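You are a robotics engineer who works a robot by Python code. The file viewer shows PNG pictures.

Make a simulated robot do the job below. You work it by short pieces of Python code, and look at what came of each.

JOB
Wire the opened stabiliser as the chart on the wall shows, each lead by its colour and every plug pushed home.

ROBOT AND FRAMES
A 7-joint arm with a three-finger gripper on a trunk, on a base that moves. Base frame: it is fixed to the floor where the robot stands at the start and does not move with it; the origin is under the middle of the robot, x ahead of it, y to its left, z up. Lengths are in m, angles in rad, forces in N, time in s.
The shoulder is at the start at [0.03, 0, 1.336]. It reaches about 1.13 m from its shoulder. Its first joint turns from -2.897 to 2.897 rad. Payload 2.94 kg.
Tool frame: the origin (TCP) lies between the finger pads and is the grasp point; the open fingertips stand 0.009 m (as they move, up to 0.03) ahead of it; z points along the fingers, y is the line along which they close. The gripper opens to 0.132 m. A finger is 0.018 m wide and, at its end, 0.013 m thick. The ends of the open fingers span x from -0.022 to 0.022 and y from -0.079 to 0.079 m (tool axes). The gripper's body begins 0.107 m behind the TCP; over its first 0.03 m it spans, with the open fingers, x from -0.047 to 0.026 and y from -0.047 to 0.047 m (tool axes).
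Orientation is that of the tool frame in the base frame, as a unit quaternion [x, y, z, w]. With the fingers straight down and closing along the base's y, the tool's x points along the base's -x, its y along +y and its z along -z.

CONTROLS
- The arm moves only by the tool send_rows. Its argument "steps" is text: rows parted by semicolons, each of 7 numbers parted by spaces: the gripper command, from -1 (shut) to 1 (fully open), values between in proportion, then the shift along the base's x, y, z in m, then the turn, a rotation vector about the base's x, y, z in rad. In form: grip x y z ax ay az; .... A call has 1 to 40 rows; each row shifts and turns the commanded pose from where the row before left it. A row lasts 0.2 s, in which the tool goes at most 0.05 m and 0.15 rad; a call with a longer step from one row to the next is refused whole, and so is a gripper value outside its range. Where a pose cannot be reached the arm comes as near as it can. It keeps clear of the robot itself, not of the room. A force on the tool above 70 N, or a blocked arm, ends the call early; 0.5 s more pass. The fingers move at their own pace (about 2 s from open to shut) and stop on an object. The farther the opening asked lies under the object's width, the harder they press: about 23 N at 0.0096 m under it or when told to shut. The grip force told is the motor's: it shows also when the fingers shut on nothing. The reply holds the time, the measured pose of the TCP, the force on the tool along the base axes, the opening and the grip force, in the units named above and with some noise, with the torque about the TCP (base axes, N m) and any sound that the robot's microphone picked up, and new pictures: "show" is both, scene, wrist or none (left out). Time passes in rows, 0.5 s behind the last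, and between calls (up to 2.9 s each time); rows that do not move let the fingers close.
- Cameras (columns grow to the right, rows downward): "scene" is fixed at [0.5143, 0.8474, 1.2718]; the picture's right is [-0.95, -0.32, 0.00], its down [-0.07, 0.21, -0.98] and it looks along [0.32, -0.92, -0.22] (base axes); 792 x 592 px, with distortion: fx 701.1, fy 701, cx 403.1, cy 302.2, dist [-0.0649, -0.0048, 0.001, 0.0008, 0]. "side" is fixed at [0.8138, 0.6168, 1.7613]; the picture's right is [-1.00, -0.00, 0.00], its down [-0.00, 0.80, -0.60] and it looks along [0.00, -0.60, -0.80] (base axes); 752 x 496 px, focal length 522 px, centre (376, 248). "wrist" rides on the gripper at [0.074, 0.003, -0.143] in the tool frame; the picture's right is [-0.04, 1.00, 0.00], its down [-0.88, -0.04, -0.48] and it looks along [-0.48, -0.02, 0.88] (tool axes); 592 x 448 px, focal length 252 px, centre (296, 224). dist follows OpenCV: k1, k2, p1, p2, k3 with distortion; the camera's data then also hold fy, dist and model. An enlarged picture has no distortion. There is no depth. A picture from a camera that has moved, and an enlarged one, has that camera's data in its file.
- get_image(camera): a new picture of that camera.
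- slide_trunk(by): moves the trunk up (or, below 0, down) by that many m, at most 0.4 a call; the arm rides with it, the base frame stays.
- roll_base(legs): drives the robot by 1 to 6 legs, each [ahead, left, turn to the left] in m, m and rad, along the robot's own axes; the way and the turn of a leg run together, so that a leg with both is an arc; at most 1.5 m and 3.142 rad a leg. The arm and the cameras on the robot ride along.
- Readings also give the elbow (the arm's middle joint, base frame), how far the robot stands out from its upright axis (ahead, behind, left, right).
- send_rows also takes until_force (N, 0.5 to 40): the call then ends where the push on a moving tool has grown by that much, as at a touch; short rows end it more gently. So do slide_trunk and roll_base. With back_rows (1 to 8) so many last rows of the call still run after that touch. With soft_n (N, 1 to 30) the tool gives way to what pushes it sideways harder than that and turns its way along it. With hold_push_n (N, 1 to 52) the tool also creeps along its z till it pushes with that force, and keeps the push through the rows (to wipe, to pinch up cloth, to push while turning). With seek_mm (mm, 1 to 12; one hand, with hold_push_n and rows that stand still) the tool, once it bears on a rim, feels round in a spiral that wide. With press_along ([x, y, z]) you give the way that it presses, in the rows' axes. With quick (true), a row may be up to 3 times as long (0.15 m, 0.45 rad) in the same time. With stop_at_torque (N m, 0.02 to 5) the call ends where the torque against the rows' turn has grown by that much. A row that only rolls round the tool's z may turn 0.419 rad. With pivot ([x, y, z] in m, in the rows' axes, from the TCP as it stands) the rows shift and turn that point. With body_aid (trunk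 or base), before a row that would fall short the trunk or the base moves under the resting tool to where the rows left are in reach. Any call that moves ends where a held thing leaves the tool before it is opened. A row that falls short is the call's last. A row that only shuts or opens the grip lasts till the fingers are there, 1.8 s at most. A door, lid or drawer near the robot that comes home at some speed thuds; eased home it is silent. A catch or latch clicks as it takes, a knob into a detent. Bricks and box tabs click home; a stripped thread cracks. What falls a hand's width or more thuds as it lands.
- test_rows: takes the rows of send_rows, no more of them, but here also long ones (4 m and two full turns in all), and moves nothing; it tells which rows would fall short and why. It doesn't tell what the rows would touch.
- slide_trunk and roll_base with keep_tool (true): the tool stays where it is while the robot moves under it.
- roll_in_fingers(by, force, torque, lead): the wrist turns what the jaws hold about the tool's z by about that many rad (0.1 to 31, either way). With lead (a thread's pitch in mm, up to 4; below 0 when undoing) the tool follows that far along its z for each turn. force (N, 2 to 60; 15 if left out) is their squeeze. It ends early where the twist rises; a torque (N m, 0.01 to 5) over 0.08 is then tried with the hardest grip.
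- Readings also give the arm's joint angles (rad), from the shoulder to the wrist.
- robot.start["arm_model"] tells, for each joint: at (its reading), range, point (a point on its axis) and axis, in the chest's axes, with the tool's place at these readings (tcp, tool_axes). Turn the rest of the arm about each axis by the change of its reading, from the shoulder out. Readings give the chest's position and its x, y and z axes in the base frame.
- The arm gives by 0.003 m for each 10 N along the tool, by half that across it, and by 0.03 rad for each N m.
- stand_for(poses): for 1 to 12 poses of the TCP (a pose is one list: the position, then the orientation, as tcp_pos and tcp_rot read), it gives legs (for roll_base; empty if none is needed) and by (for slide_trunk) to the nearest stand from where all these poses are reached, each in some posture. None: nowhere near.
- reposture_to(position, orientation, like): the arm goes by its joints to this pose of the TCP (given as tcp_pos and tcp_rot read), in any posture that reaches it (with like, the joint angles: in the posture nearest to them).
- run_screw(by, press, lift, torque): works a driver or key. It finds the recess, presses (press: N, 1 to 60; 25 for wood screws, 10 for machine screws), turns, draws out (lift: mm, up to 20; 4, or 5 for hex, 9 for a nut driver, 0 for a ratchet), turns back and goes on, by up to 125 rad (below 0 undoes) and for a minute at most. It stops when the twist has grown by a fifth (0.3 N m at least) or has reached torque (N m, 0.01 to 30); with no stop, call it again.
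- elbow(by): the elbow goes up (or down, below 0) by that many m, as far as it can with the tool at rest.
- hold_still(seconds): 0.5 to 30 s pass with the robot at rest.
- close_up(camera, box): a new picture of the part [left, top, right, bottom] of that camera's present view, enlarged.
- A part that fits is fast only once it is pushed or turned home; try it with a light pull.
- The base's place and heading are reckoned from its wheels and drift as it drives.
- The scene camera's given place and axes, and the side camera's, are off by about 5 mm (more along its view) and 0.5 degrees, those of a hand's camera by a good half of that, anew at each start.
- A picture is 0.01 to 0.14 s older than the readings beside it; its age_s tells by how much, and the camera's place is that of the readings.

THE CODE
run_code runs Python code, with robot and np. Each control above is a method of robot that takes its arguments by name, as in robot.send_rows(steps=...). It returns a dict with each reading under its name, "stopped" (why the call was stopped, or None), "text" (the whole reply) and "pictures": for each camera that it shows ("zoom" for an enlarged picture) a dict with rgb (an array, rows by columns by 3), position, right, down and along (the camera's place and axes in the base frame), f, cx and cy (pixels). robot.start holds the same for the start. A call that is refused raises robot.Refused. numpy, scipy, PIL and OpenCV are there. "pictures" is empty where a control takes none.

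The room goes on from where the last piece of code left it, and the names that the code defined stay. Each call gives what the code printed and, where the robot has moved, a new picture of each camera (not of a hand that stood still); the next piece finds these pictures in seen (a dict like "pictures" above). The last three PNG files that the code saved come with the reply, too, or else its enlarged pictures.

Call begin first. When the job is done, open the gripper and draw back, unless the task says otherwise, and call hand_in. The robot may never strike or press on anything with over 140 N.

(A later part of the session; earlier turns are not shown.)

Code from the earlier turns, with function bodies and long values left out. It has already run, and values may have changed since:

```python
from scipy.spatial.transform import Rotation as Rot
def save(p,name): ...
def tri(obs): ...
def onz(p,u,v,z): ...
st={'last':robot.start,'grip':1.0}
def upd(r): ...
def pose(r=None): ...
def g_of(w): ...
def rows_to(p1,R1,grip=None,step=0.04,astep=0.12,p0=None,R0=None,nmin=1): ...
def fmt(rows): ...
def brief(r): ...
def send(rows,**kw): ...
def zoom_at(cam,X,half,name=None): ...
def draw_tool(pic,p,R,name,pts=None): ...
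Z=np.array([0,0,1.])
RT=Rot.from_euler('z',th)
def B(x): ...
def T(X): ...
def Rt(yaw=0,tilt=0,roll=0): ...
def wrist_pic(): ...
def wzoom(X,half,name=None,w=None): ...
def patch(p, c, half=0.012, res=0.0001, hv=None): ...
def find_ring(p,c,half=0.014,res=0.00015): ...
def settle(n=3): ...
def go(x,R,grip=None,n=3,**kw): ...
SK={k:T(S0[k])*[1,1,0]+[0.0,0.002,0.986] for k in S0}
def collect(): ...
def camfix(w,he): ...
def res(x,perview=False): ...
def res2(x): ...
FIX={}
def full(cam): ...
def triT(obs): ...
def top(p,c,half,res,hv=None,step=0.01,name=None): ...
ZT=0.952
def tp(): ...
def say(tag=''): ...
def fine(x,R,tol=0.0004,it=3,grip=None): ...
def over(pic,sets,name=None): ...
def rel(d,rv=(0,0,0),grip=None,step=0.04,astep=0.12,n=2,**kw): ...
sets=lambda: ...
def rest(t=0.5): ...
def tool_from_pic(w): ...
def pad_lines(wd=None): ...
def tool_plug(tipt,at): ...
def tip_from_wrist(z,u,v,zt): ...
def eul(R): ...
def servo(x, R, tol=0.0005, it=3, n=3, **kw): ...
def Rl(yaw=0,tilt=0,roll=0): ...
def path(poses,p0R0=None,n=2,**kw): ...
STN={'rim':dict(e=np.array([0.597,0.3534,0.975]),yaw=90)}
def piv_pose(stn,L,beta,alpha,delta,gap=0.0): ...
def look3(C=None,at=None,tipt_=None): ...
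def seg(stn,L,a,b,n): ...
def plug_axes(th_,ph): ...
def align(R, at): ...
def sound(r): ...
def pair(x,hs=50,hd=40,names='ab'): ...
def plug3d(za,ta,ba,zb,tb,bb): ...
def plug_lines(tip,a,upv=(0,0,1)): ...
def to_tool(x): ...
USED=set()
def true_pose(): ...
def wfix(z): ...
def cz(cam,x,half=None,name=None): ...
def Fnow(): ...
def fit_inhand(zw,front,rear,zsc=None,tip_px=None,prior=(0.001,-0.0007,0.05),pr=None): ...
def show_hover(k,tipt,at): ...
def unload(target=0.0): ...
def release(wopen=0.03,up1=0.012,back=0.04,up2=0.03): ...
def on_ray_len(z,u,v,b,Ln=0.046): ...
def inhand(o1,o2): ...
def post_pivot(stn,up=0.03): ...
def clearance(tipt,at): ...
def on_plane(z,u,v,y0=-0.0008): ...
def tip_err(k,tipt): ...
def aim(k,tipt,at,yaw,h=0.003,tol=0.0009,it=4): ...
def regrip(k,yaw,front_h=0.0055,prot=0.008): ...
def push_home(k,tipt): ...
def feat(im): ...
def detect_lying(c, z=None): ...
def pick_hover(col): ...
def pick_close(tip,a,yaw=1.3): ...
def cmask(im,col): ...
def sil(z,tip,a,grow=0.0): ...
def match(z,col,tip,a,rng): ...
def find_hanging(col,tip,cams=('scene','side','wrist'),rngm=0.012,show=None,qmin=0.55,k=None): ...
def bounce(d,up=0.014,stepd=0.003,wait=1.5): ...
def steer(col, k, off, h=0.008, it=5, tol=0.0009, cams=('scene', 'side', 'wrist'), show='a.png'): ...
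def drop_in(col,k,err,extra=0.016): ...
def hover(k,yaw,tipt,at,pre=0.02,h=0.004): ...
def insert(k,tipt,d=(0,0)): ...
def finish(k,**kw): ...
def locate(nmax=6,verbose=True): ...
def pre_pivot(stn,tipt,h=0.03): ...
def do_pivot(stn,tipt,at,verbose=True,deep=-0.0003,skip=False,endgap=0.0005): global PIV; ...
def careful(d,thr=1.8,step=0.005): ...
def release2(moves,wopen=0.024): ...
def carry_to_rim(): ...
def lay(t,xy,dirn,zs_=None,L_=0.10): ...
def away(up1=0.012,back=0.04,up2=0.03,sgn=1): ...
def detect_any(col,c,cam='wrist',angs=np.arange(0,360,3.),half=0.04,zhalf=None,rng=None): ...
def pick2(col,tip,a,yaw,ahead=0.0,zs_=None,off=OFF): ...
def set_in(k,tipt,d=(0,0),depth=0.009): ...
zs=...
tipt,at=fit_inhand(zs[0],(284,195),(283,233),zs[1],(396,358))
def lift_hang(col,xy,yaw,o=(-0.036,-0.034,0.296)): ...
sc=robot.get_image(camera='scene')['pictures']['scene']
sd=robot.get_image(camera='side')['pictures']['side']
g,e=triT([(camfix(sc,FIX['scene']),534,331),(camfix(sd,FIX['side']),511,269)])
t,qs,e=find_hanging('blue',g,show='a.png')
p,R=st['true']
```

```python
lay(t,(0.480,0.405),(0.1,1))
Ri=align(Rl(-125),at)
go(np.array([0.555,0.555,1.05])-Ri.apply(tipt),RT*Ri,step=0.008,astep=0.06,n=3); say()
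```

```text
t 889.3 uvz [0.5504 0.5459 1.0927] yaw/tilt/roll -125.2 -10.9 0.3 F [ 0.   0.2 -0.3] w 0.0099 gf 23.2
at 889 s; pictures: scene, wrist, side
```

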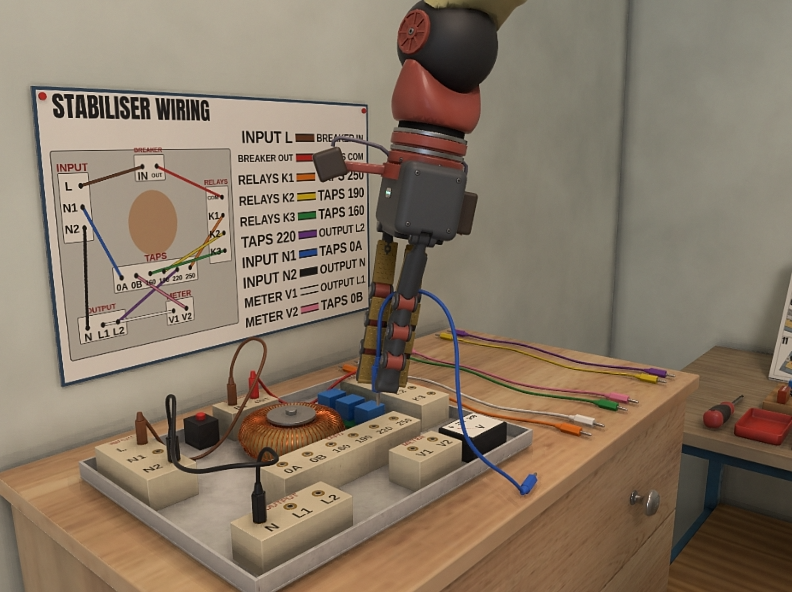

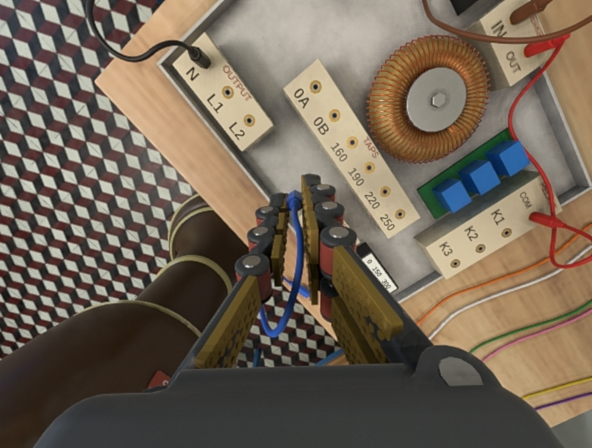

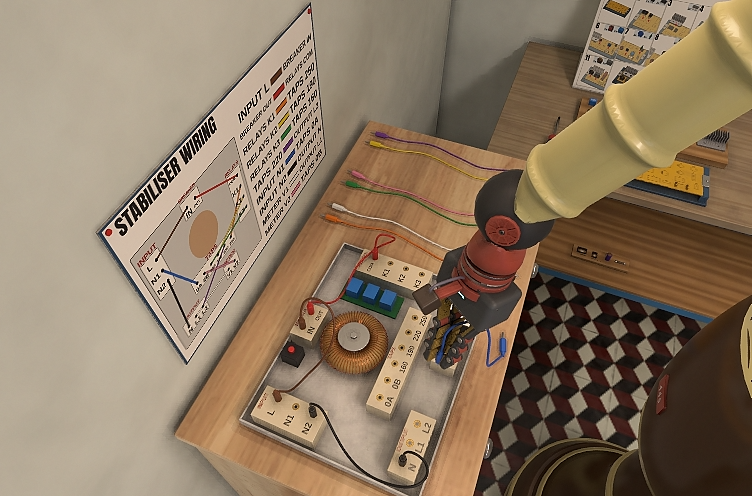

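```python
def hover2(k,yaw,tipt,at,pre=0.018,h=0.004):
    Ri=align(Rl(yaw),at)
    go(SK[k]+[0,0,pre]-Ri.apply(tipt),RT*Ri,step=0.007,astep=0.07,n=3)
    st['corr']=(np.zeros(3),Rot.identity()); locate(); aim(k,tipt,at,yaw,h=h)
hover2('0A',-132,tipt,at); zs=show_hover('0A',tipt,at); say()
```

```text
locate 6 d mm [-0.6  0.4 -0.6] rot deg [-0.01 -0.01 -0.05] rms 0.15
tip err mm [ 0.2 -0.2  3.6] F [ 0.2 -0.1 -0.3] iters 2
 t 895.0 uvz [0.6173 0.6046 1.0404] yaw/tilt/roll -131.5 -10.4 0.2 F [ 0.2 -0.1 -0.3] w 0.0099 gf 23.1
at 895 s; pictures: scene, wrist, side, a.png
```

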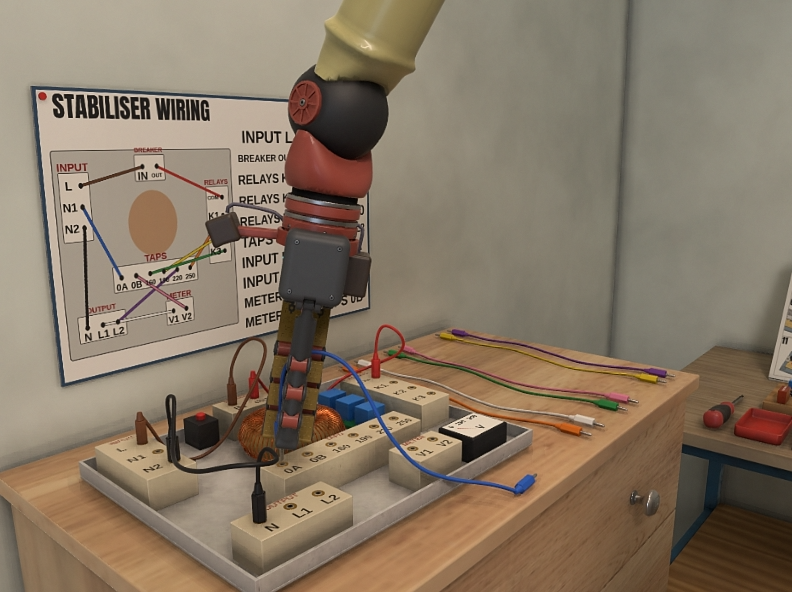

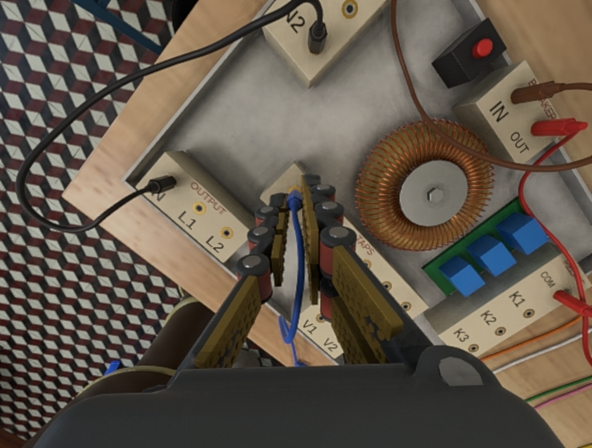

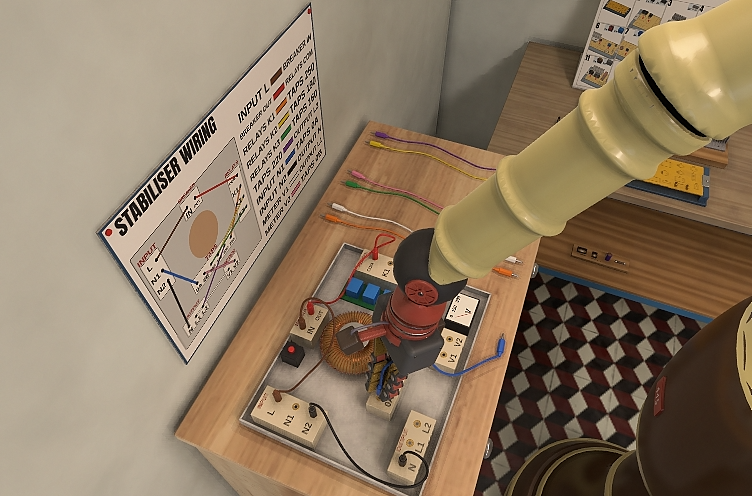

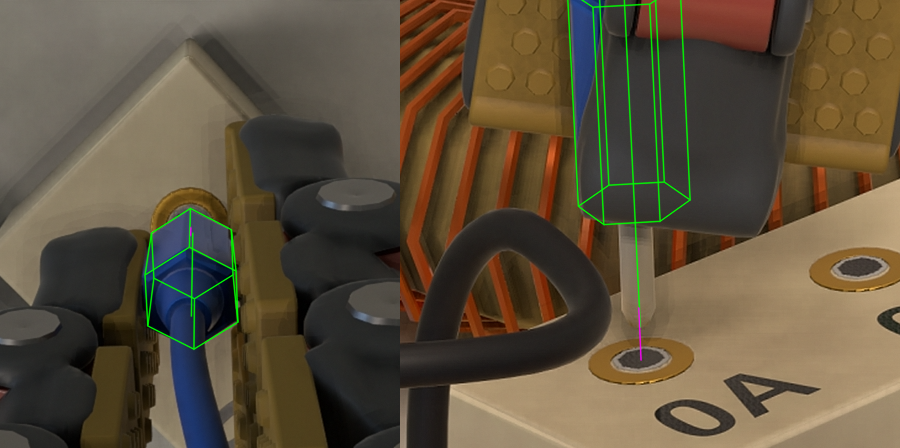

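```python
ok=set_in('0A',tipt)
if ok:
    tipt=regrip('0A',-132,prot=0.009); at=np.array([0,0,1.])
    zs=show_hover('0A',tipt,at); say()
```

```text
entered [-0.4  0.  -2. ] [-1.4 -0.8  3. ]
set in [  1.   -0.7 -10.4] [-2.8 -1.2  8.7]
regrip err [ 1.3 -0.8 -0.8] [ 0.  -0.2 -0.4]
 t 905.7 uvz [0.6234 0.6112 1.0367] yaw/tilt/roll -131.8 0.4 0.0 F [ 0.  -0.2 -0.4] w 0.0171 gf 0.1
at 906 s; pictures: scene, wrist, side, a.png
```

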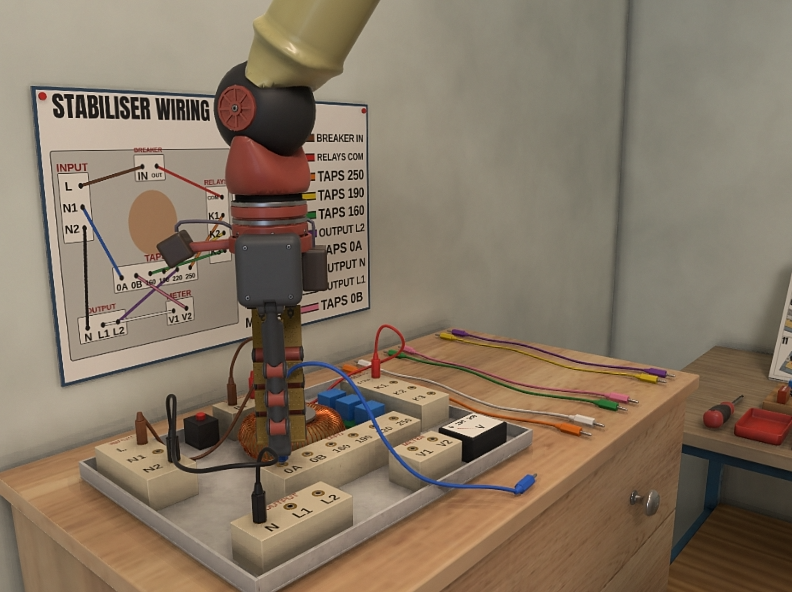

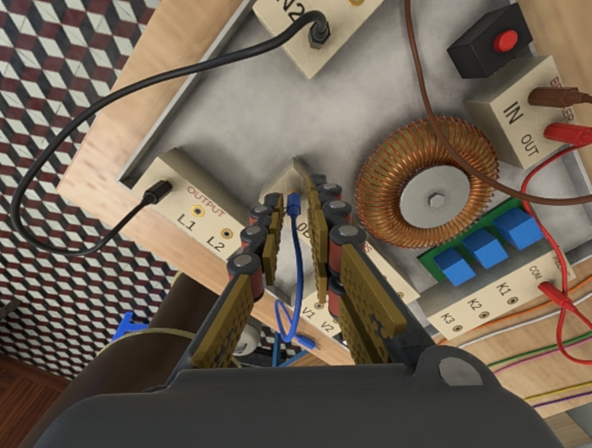

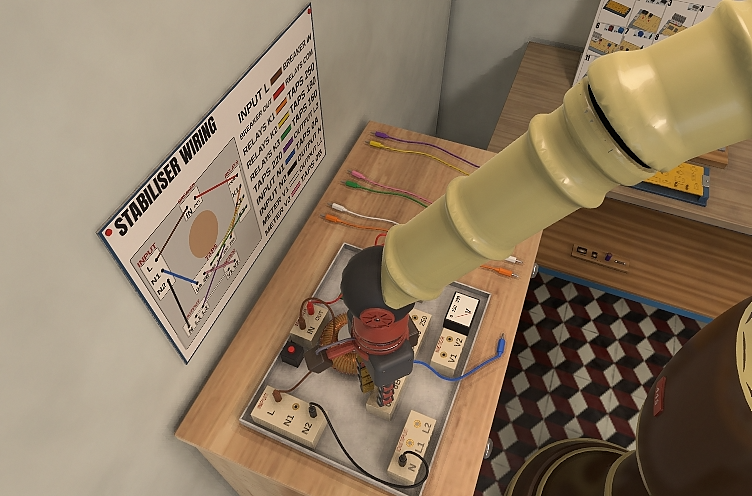

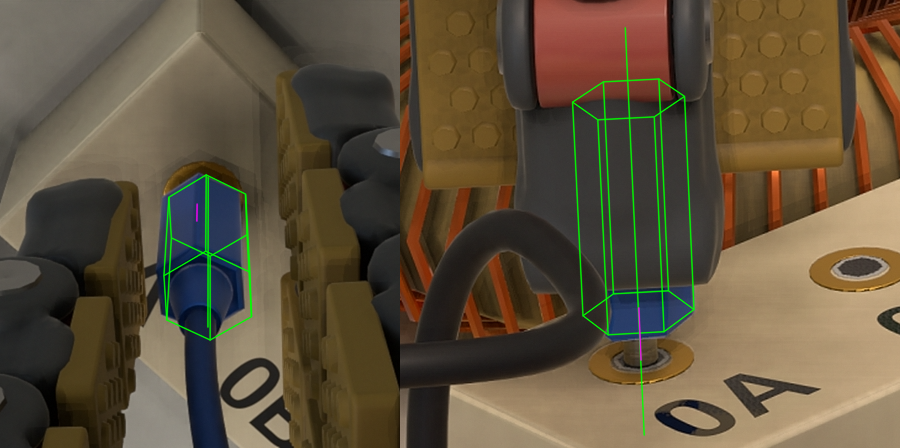

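```python
send([[-1,0,0,0,0,0,0]]*3)
ok=push_home('0A',tipt)
if ok:
    USED.add('0A')
    print(release2(away(0.002,0.038,0.0)))
    cz('scene',SK['0A']+Z*0.04,90,'a.png')
```

```text
0.0mm [-3.1  2.1  6.8] | -0.8mm [-3.6  0.6 10. ] | 3.2mm [-3.3 -0.7  8.3] SNAP | 4.1mm [-2.3  0.1  8.8] | 4.1mm [-3.1 -0.2 12.7] | 4.2mm [-4.6 -0.2 17.8]
tip now [  0.3   0.9 -14.6] ['heard: snap'] None
unloaded F [ 1.1  1.6 -0. ] [0.6223 0.613  1.0307]
released t 922.2 uvz [0.6472 0.6396 1.0319] yaw/tilt/roll -131.8 0.1 0.1 F [ 0.7 -0.3 -0.1] w 0.0238 gf 0.1 
True
at 922 s; pictures: scene, wrist, side, a.png
```

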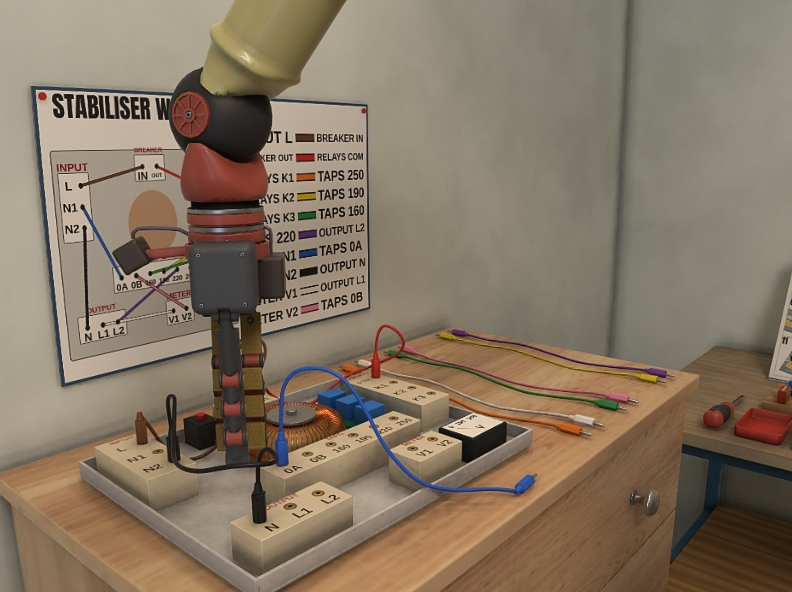

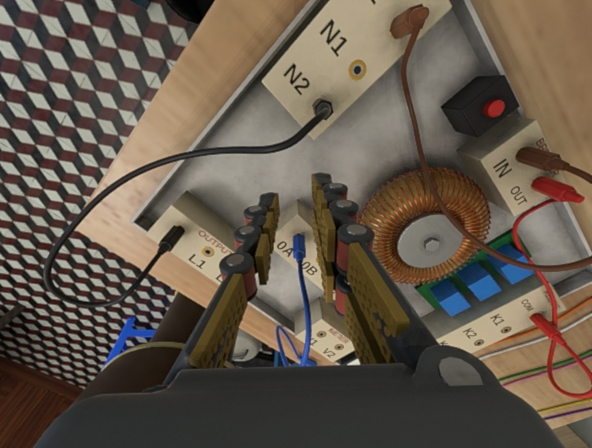

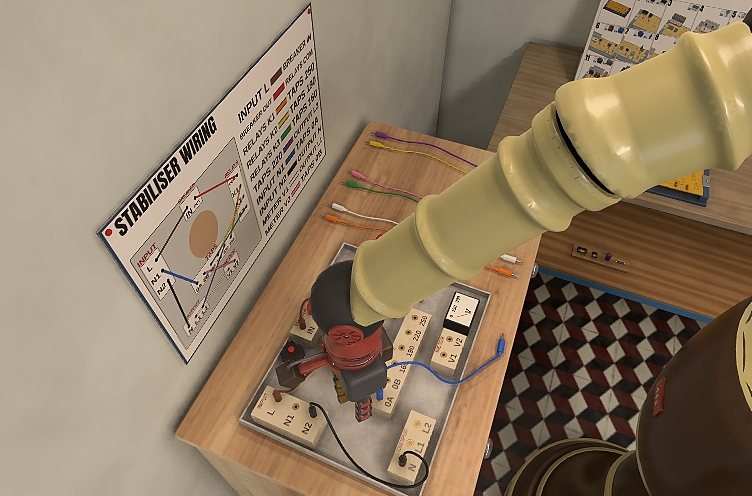

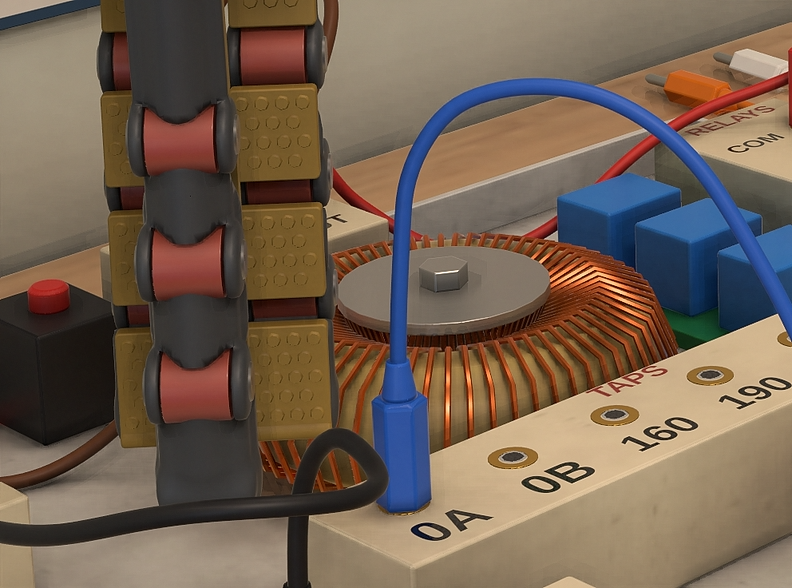

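```python
careful([0,0,0.04]); rel([0,0,0.11],step=0.02,n=0)
go([0.56,0.50,1.19],Rt(-20),step=0.02,astep=0.14,n=0)
go([0.49,0.42,1.17],Rt(85),step=0.02,astep=0.14,n=3,grip=g_of(0.02)); st['corr']=(np.zeros(3),Rot.identity()); locate(); say()
c=np.array([0.472,0.43,ZT+0.005])
tip,a,yaw,q,zz=detect_any('blue',c,'wrist',np.arange(40,140,3.)); print(tip,a,yaw,q)
save(over(zz,[(plug_lines(tip,a),(0,255,0))]),'a.png')
z2=cz('scene',c,50); save(over(z2,[(plug_lines(tip,a),(0,255,0))]),'b.png')
```

```text
locate 6 d mm [-2.7 -1.1  0.6] rot deg [0.04 0.02 0.05] rms 0.36
 t 932.9 uvz [0.4902 0.4212 1.172 ] yaw/tilt/roll 84.9 -0.2 0.3 F [0.1 0.1 0.1] w 0.0195 gf 0.1 
[0.4749 0.4092 0.957 ] [ 0.0872 -0.9962 -0.    ] 95.0 0.9191583610188261
at 933 s; pictures: scene, wrist, side, a.png, b.png
```

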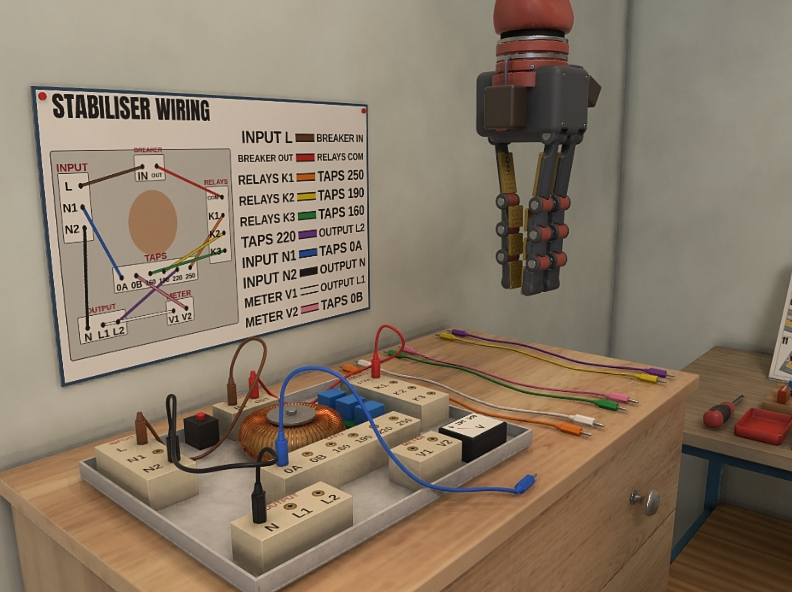

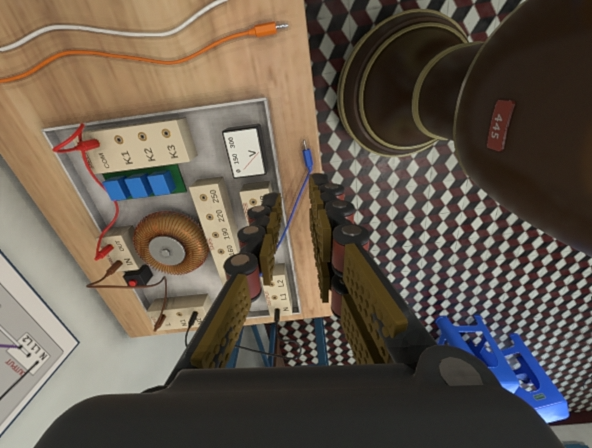

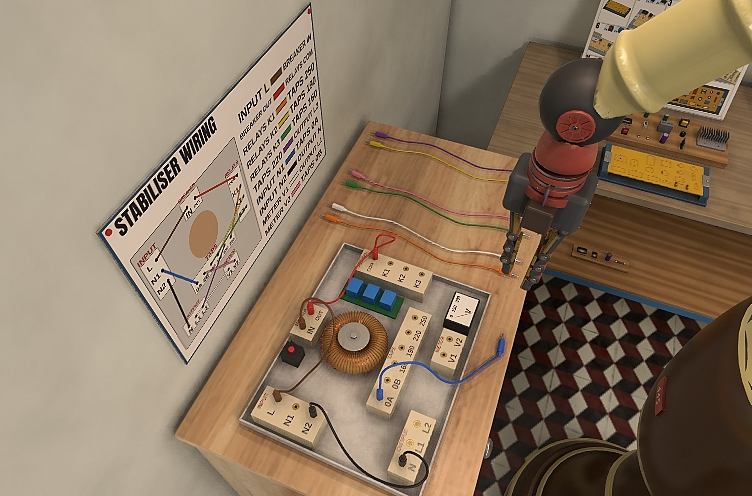

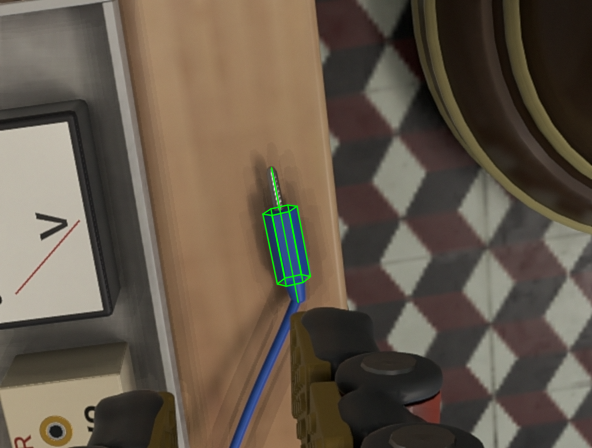

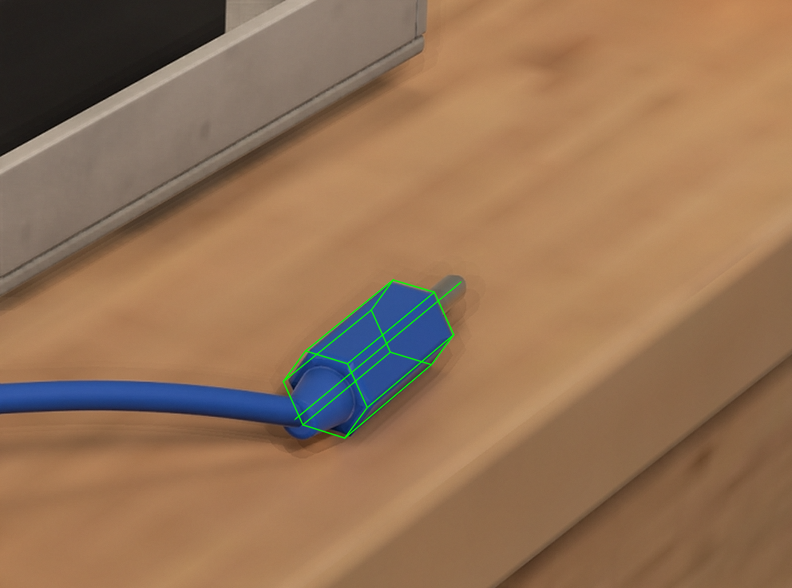

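```python
cen=tip-a*0.026
go([cen[0],cen[1],1.03],Rt(yaw),step=0.015,n=2); st['corr']=(np.zeros(3),Rot.identity()); true_pose()
tip,a,yaw,q,zz=detect_any('blue',cen,'wrist',yaw+np.arange(-9,10,3.),rng=0.008); print(tip,yaw,q)
tipt,at=pick2('blue',tip,a,yaw,off=0.0285)
true_pose(); cz('scene',st['true'][0],70,'a.png')
```

```text
[0.4755 0.4098 0.957 ] 95.0 0.9260797342192691
before closing: tip in tool [ 0.0288 -0.0014  0.0227] yaw 96.0 q 0.80 F [-0.7 -0.6  0.5]
picked t 945.2 uvz [0.4741 0.4381 1.0044] yaw/tilt/roll 94.7 -0.1 0.1 F [-0.5  0.5  0.5] w 0.0115 gf 11.7
at 945 s; pictures: scene, wrist, side, a.png
```

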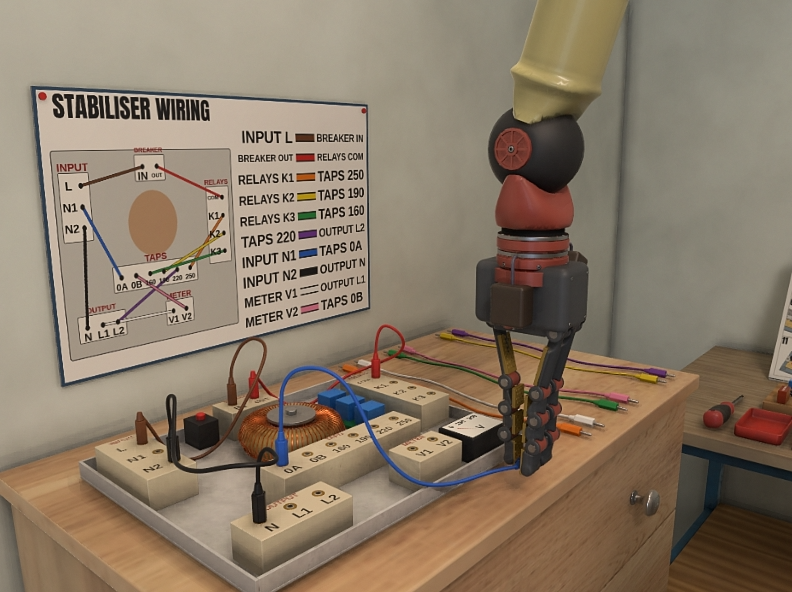

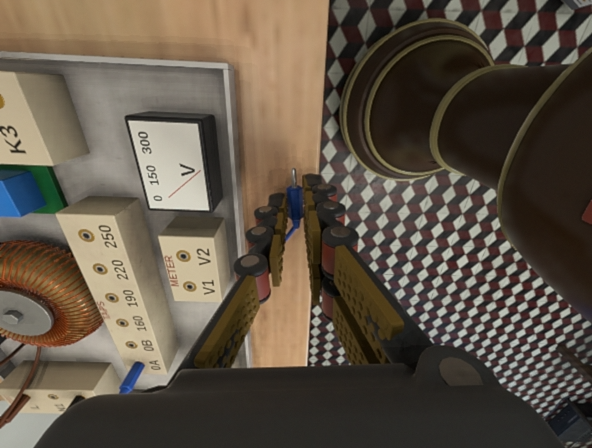

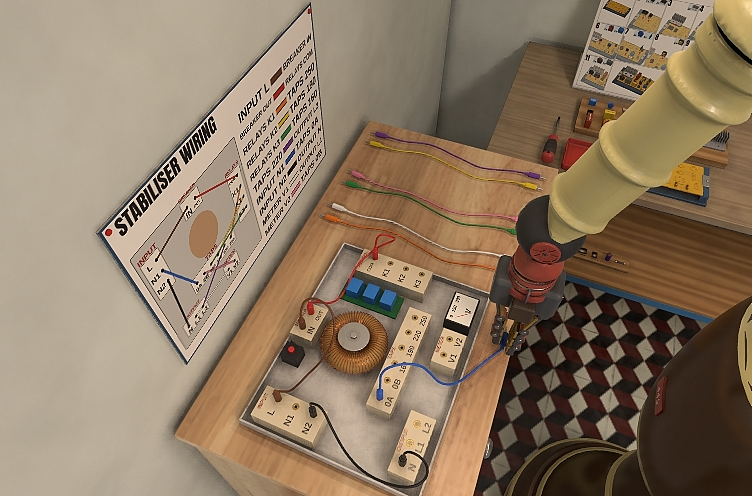

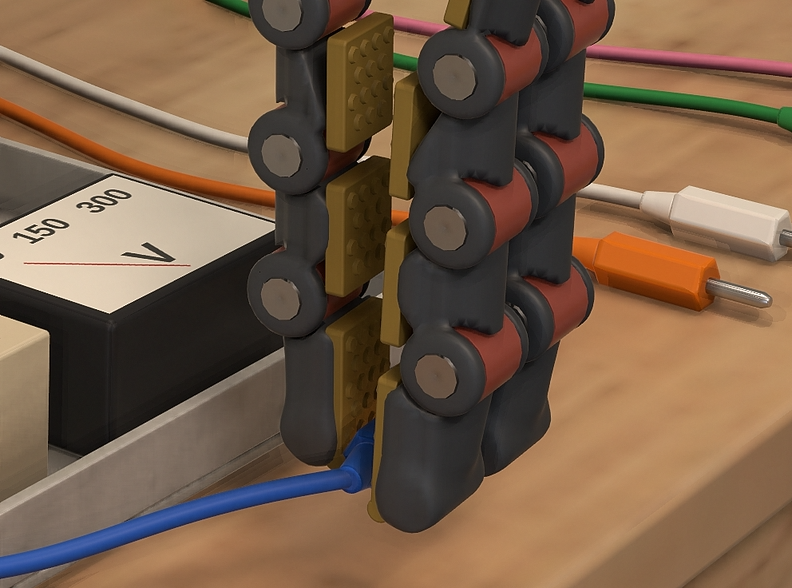

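```python
go([0.49,0.44,1.08],Rt(92),step=0.012,n=0)
go([0.597,0.41,1.08],Rt(90),step=0.012,n=0)
stn=STN['rim']; pre_pivot(stn,tipt); say()
```

```text
locate 3 d mm [0.2 0.6 1.6] rot deg [ 0.    0.02 -0.02] rms 0.26
 t 953.3 uvz [0.5968 0.3608 1.0429] yaw/tilt/roll 89.9 49.3 -0.0 F [0.  0.2 0.2] w 0.0115 gf 11.5
at 953 s; pictures: scene, wrist, side, 1848_zoom.png, 1849_zoom.png, 1850_zoom.png
```

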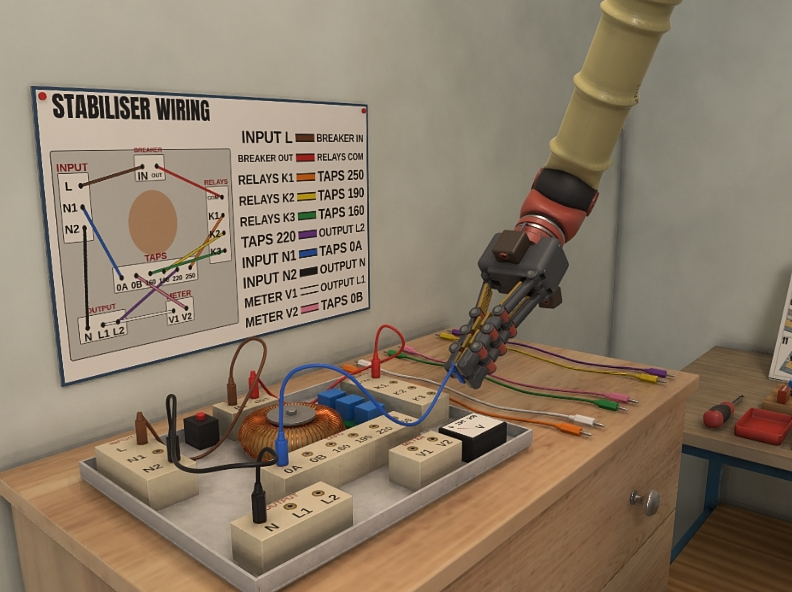

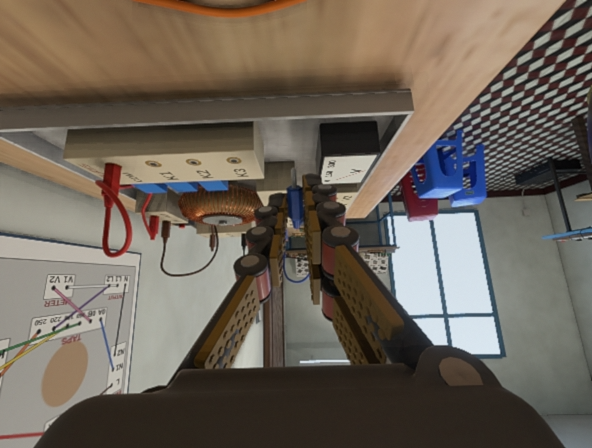

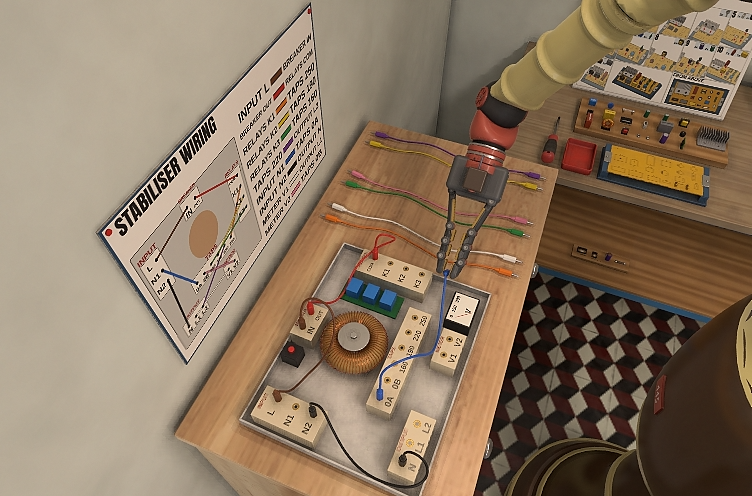

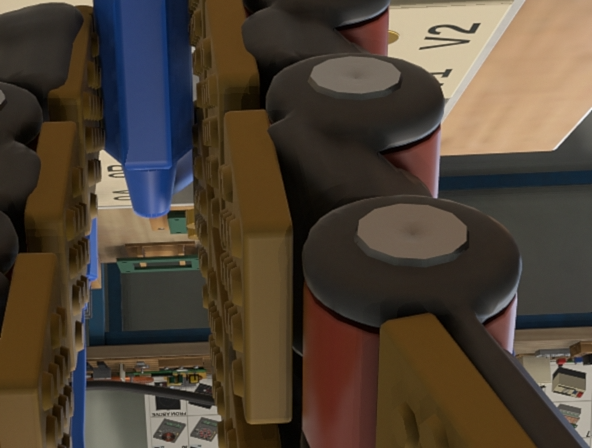

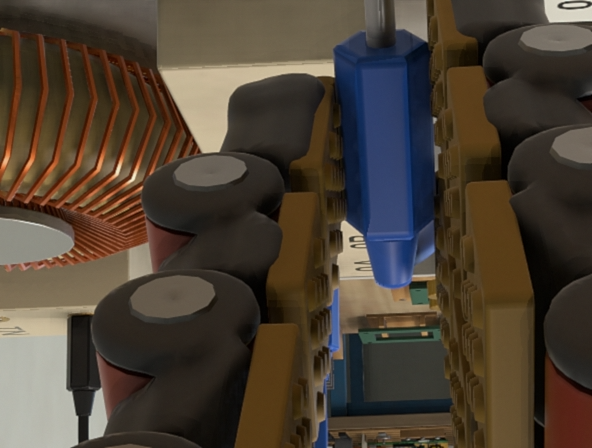

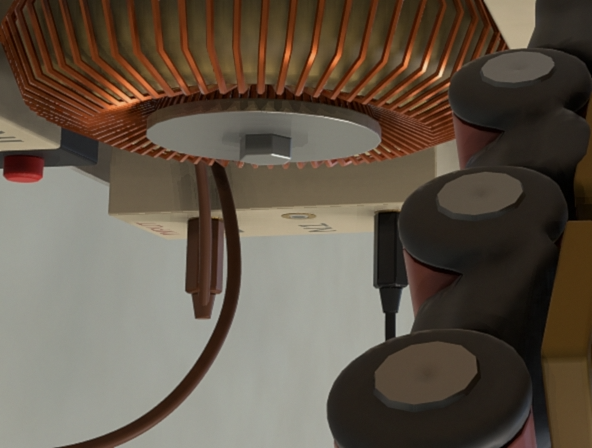

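```python
ok=do_pivot(stn,tipt,at)
if ok: zs=post_pivot(stn)
```

```text
start err [-0.2 -0.   0.5] F [-0.4 -0.2 -0.2] | 20: err [0.3 2.4 0.3] F [0.  4.2 1. ] w 0.0111 | 42: err [-1.   1.7 -2. ] F [-0.4  3.5  0.3] w 0.0099 | 66: err [1.  2.6 0.8] F [-0.3  2.  -1. ] w 0.0099 | 90: err [ 0.1  1.7 -1.9] F [0.1 0.9 0.3] w 0.0083
 t 973.8 uvz [0.5966 0.3566 1.0457] yaw/tilt/roll 89.8 -0.4 0.3 F [0.3 0.4 0.1] w 0.0078 gf 5.1 
locate 6 d mm [ 0.1  0.4 -0.8] rot deg [-0.05 -0.02  0.03] rms 0.13
at 974 s; pictures: scene, wrist, side, a.png, b.png
```

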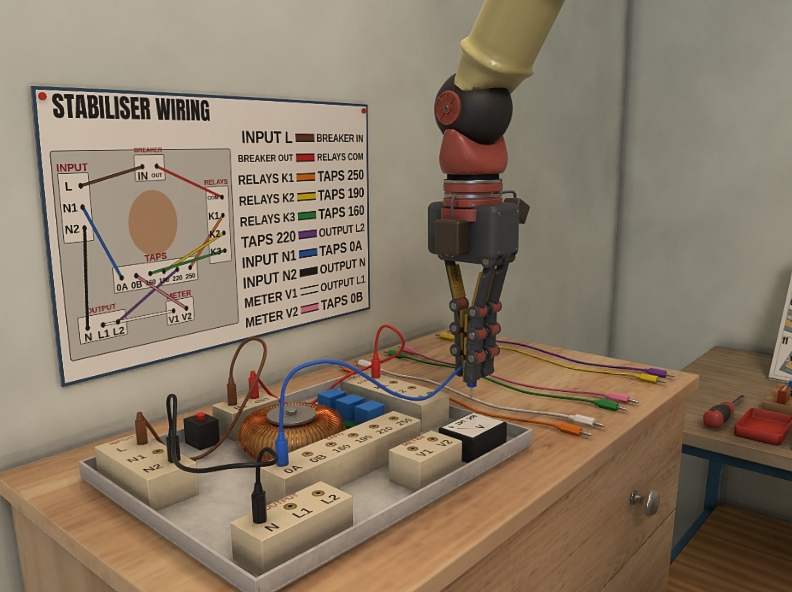

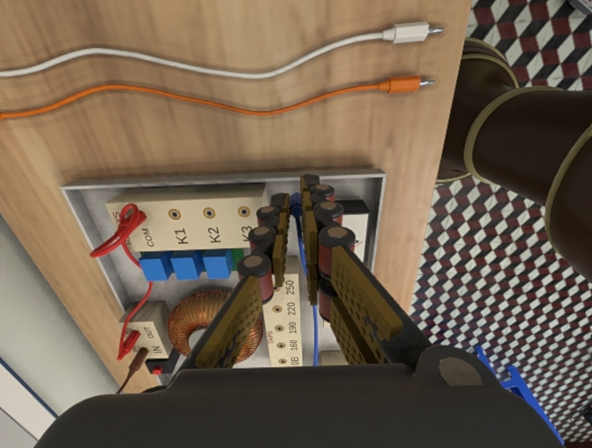

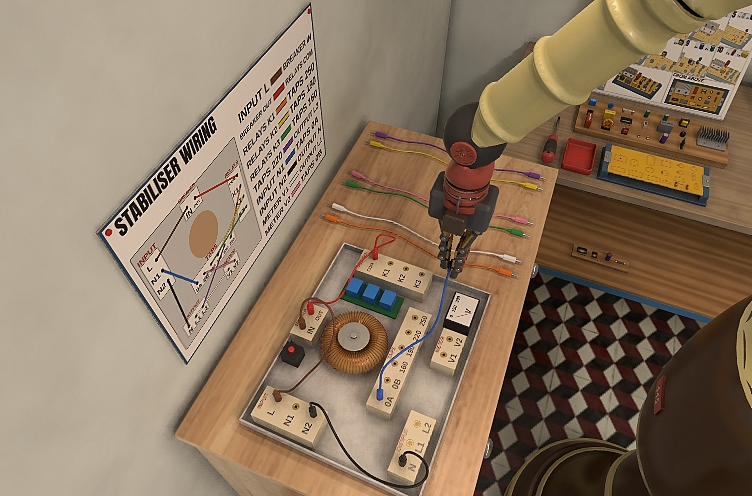

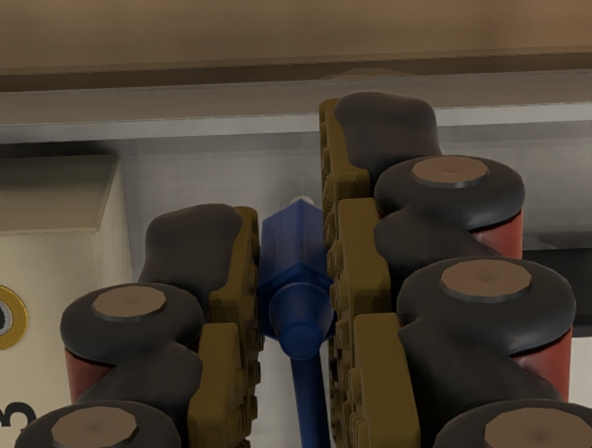

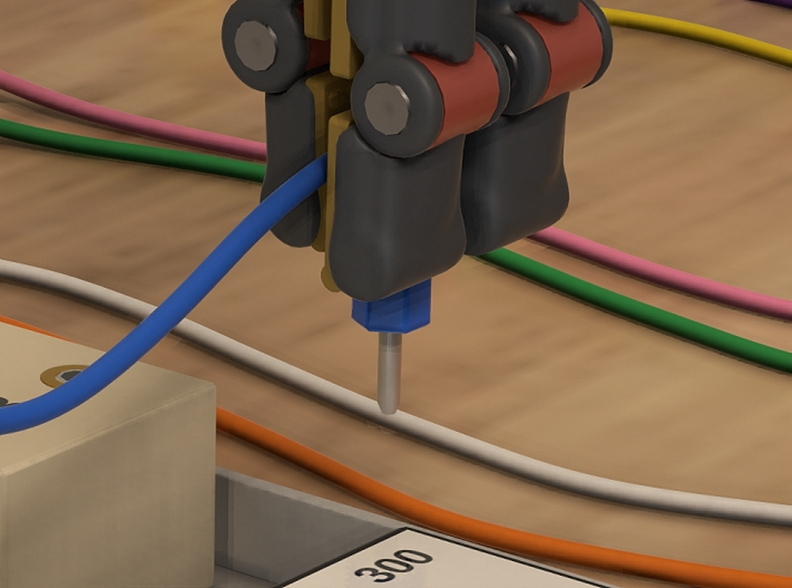

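```python
tipt,at=fit_inhand(zs[0],(301,198),(301,262),zs[1],(389,413)); clearance(tipt,at)
settle(3); say()
p,R=true_pose(); C=p+R.apply([0,0,0.04])
z1=cz('wrist',C,50); z2=cz('scene',C,50)
save(np.hstack([over(z1,[(tool_plug(tipt,at),(0,255,0))])[:,100:500],over(z2,[(tool_plug(tipt,at),(0,255,0))])[70:518,150:650]]),'a.png')
```

```text
tip [-0.0008  0.0009  0.0508] angles [-3.149 -0.168] res [-0.  -0.1  0.   0.1 -0.3 -0.1]
lead above front face 9.5 mm, beside axis 21.5
trail above front face 7.1 mm, beside axis -22.4
thumb- above front face 7.8 mm, beside axis -9.4
 t 974.5 uvz [0.5965 0.3567 1.0457] yaw/tilt/roll 89.8 -0.4 0.3 F [ 0.3 -0.2 -0.2] w 0.0078 gf 4.5
at 975 s; pictures: scene, wrist, side, a.png
```

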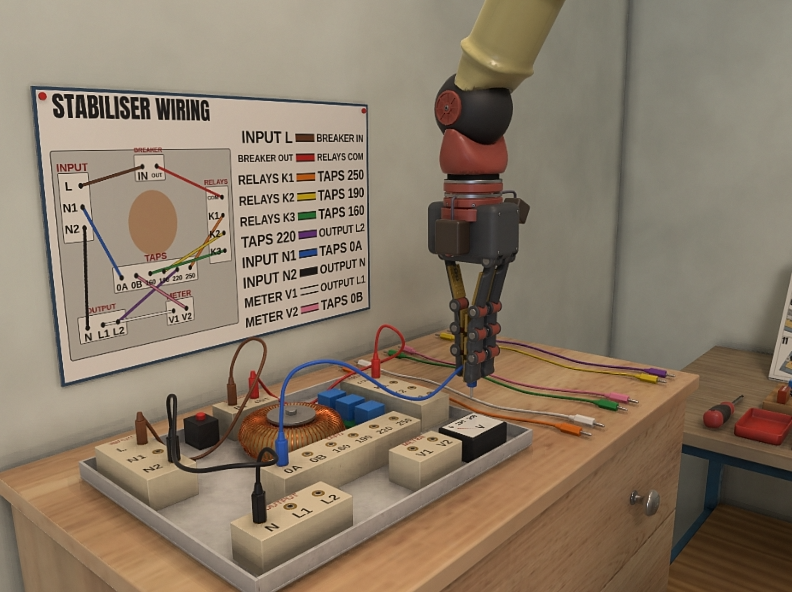

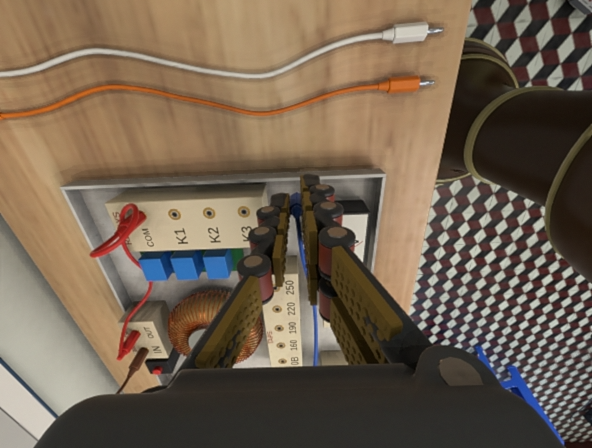

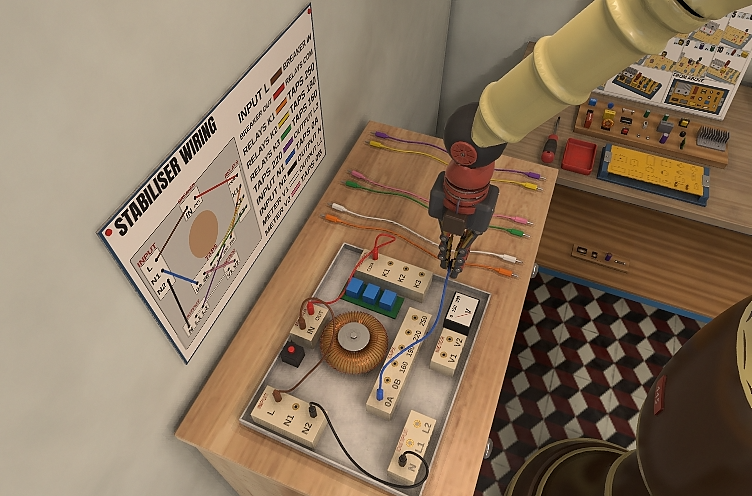

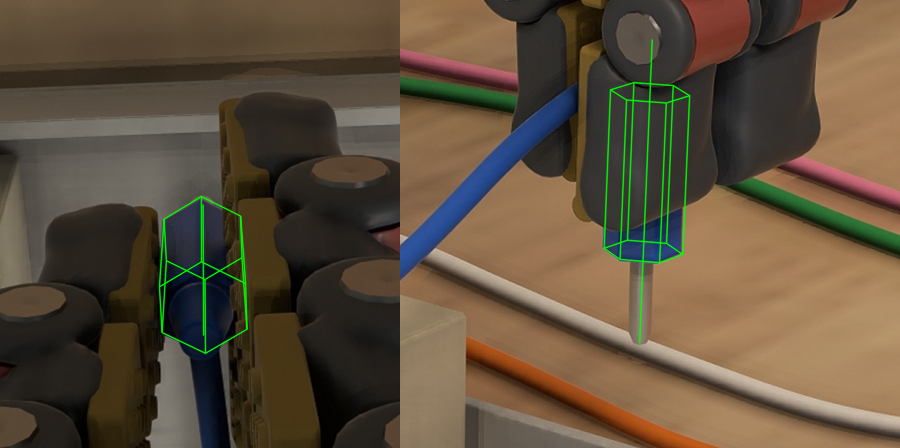

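```python
print(st['grip'], g_of(0.0055)); print(st['last']['text'])
r=send([[-1,0,0,0,0,0,0]]*6); print(r['text'])
```

```text
-1 -0.9166666666666666
time_s: 974.5
tcp_pos: [0.6883, 0.096, 1.0457]
tcp_rot: [-0.551, 0.835, 0.0, -0.004]
ft_force: [-0.3, -0.2, 0.1]
mean force: [0.22, -0.26, -0.15]
ft_torque: [-0.01, 0.01, 0.01]
grip_width: 0.0078
finger_force: 4.5
joint angles: [0.12, 0.354, 0.62, 1.588, -0.014, 0.579, -1.674]
elbow: [0.4585, 0.231, 1.6389]
joints allow a turn about the tool's z of: [4.538, -1.222]
trunk travel left (down, up): [-0.403, 0.137]
robot x, y, heading: [0.1806, 0.3785, -0.399]
stands out: [0.635, 0.293, 0.274, 0.27]
chest position: [0.19, 0.3821, 1.3374]
chest axes: [[0.922, -0.3871, -0.005], [0.3871, 0.9221, -0.0004], [0.0047, -0.0016, 1.0]]
time_s: 975.8
tcp_pos: [0.6882, 0.096, 1.0457]
tcp_rot: [-0.551, 0.835, 0.0, -0.004]
ft_force: [-1.1, 0.2, 0.9]
mean force: [0.14, -0.11, -0.08]
ft_torque: [0.0, 0.0, 0.02]
grip_width: 0.0078
finger_force: 5.0
joint angles: [0.12, 0.354, 0.62, 1.588, -0.014, 0.579, -1.674]
elbow: [0.4585, 0.231, 1.6389]
joints allow a turn about the tool's z of: [4.538, -1.222]
trunk travel left (down, up): [-0.403, 0.137]
robot x, y, heading: [0.1806, 0.3785, -0.399]
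stands out: [0.635, 0.293, 0.274, 0.27]
chest position: [0.1899, 0.3821, 1.3374]
chest axes: [[0.922, -0.3871, -0.005], [0.3871, 0.9221, -0.0004], [0.0047, -0.0016, 1.0]]
at 976 s; pictures: scene, wrist, side
```

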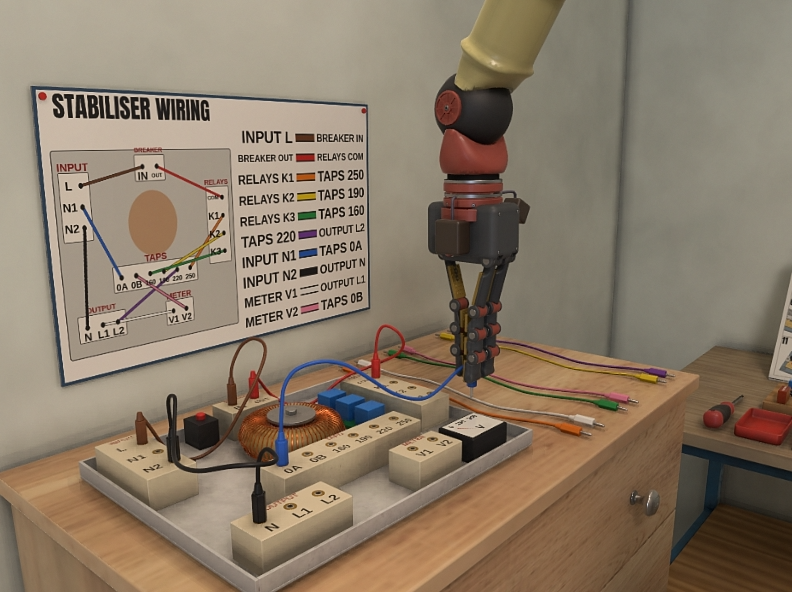

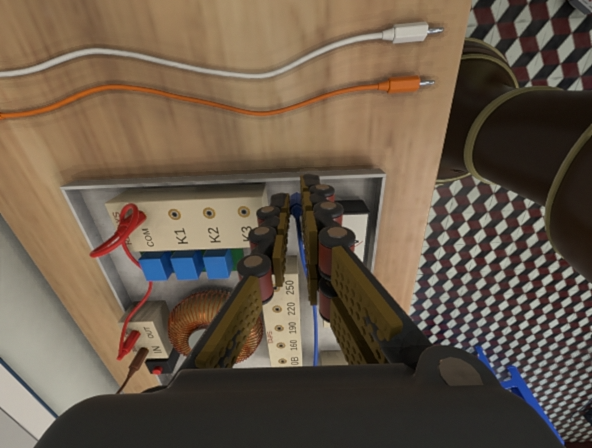

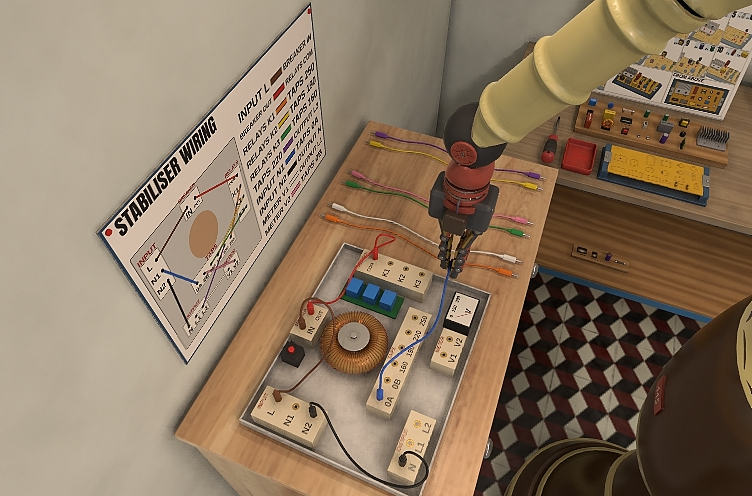

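```python
for x,y in [((0.59,0.43,1.14),80),((0.53,0.53,1.21),40),((0.51,0.61,1.22),0),((0.55,0.70,1.22),-50),((0.63,0.75,1.20),-85),((0.725,0.75,1.17),-95)]:
    r=go(x,Rt(y),step=0.013,astep=0.09,n=0)
    if r['stopped']: break
settle(3); say()
```

```text
t 992.5 uvz [0.7262 0.7504 1.1703] yaw/tilt/roll -95.0 -0.0 -0.3 F [-0.  -0.  -0.1] w 0.0078 gf 4.7
at 993 s; pictures: scene, wrist, side
```

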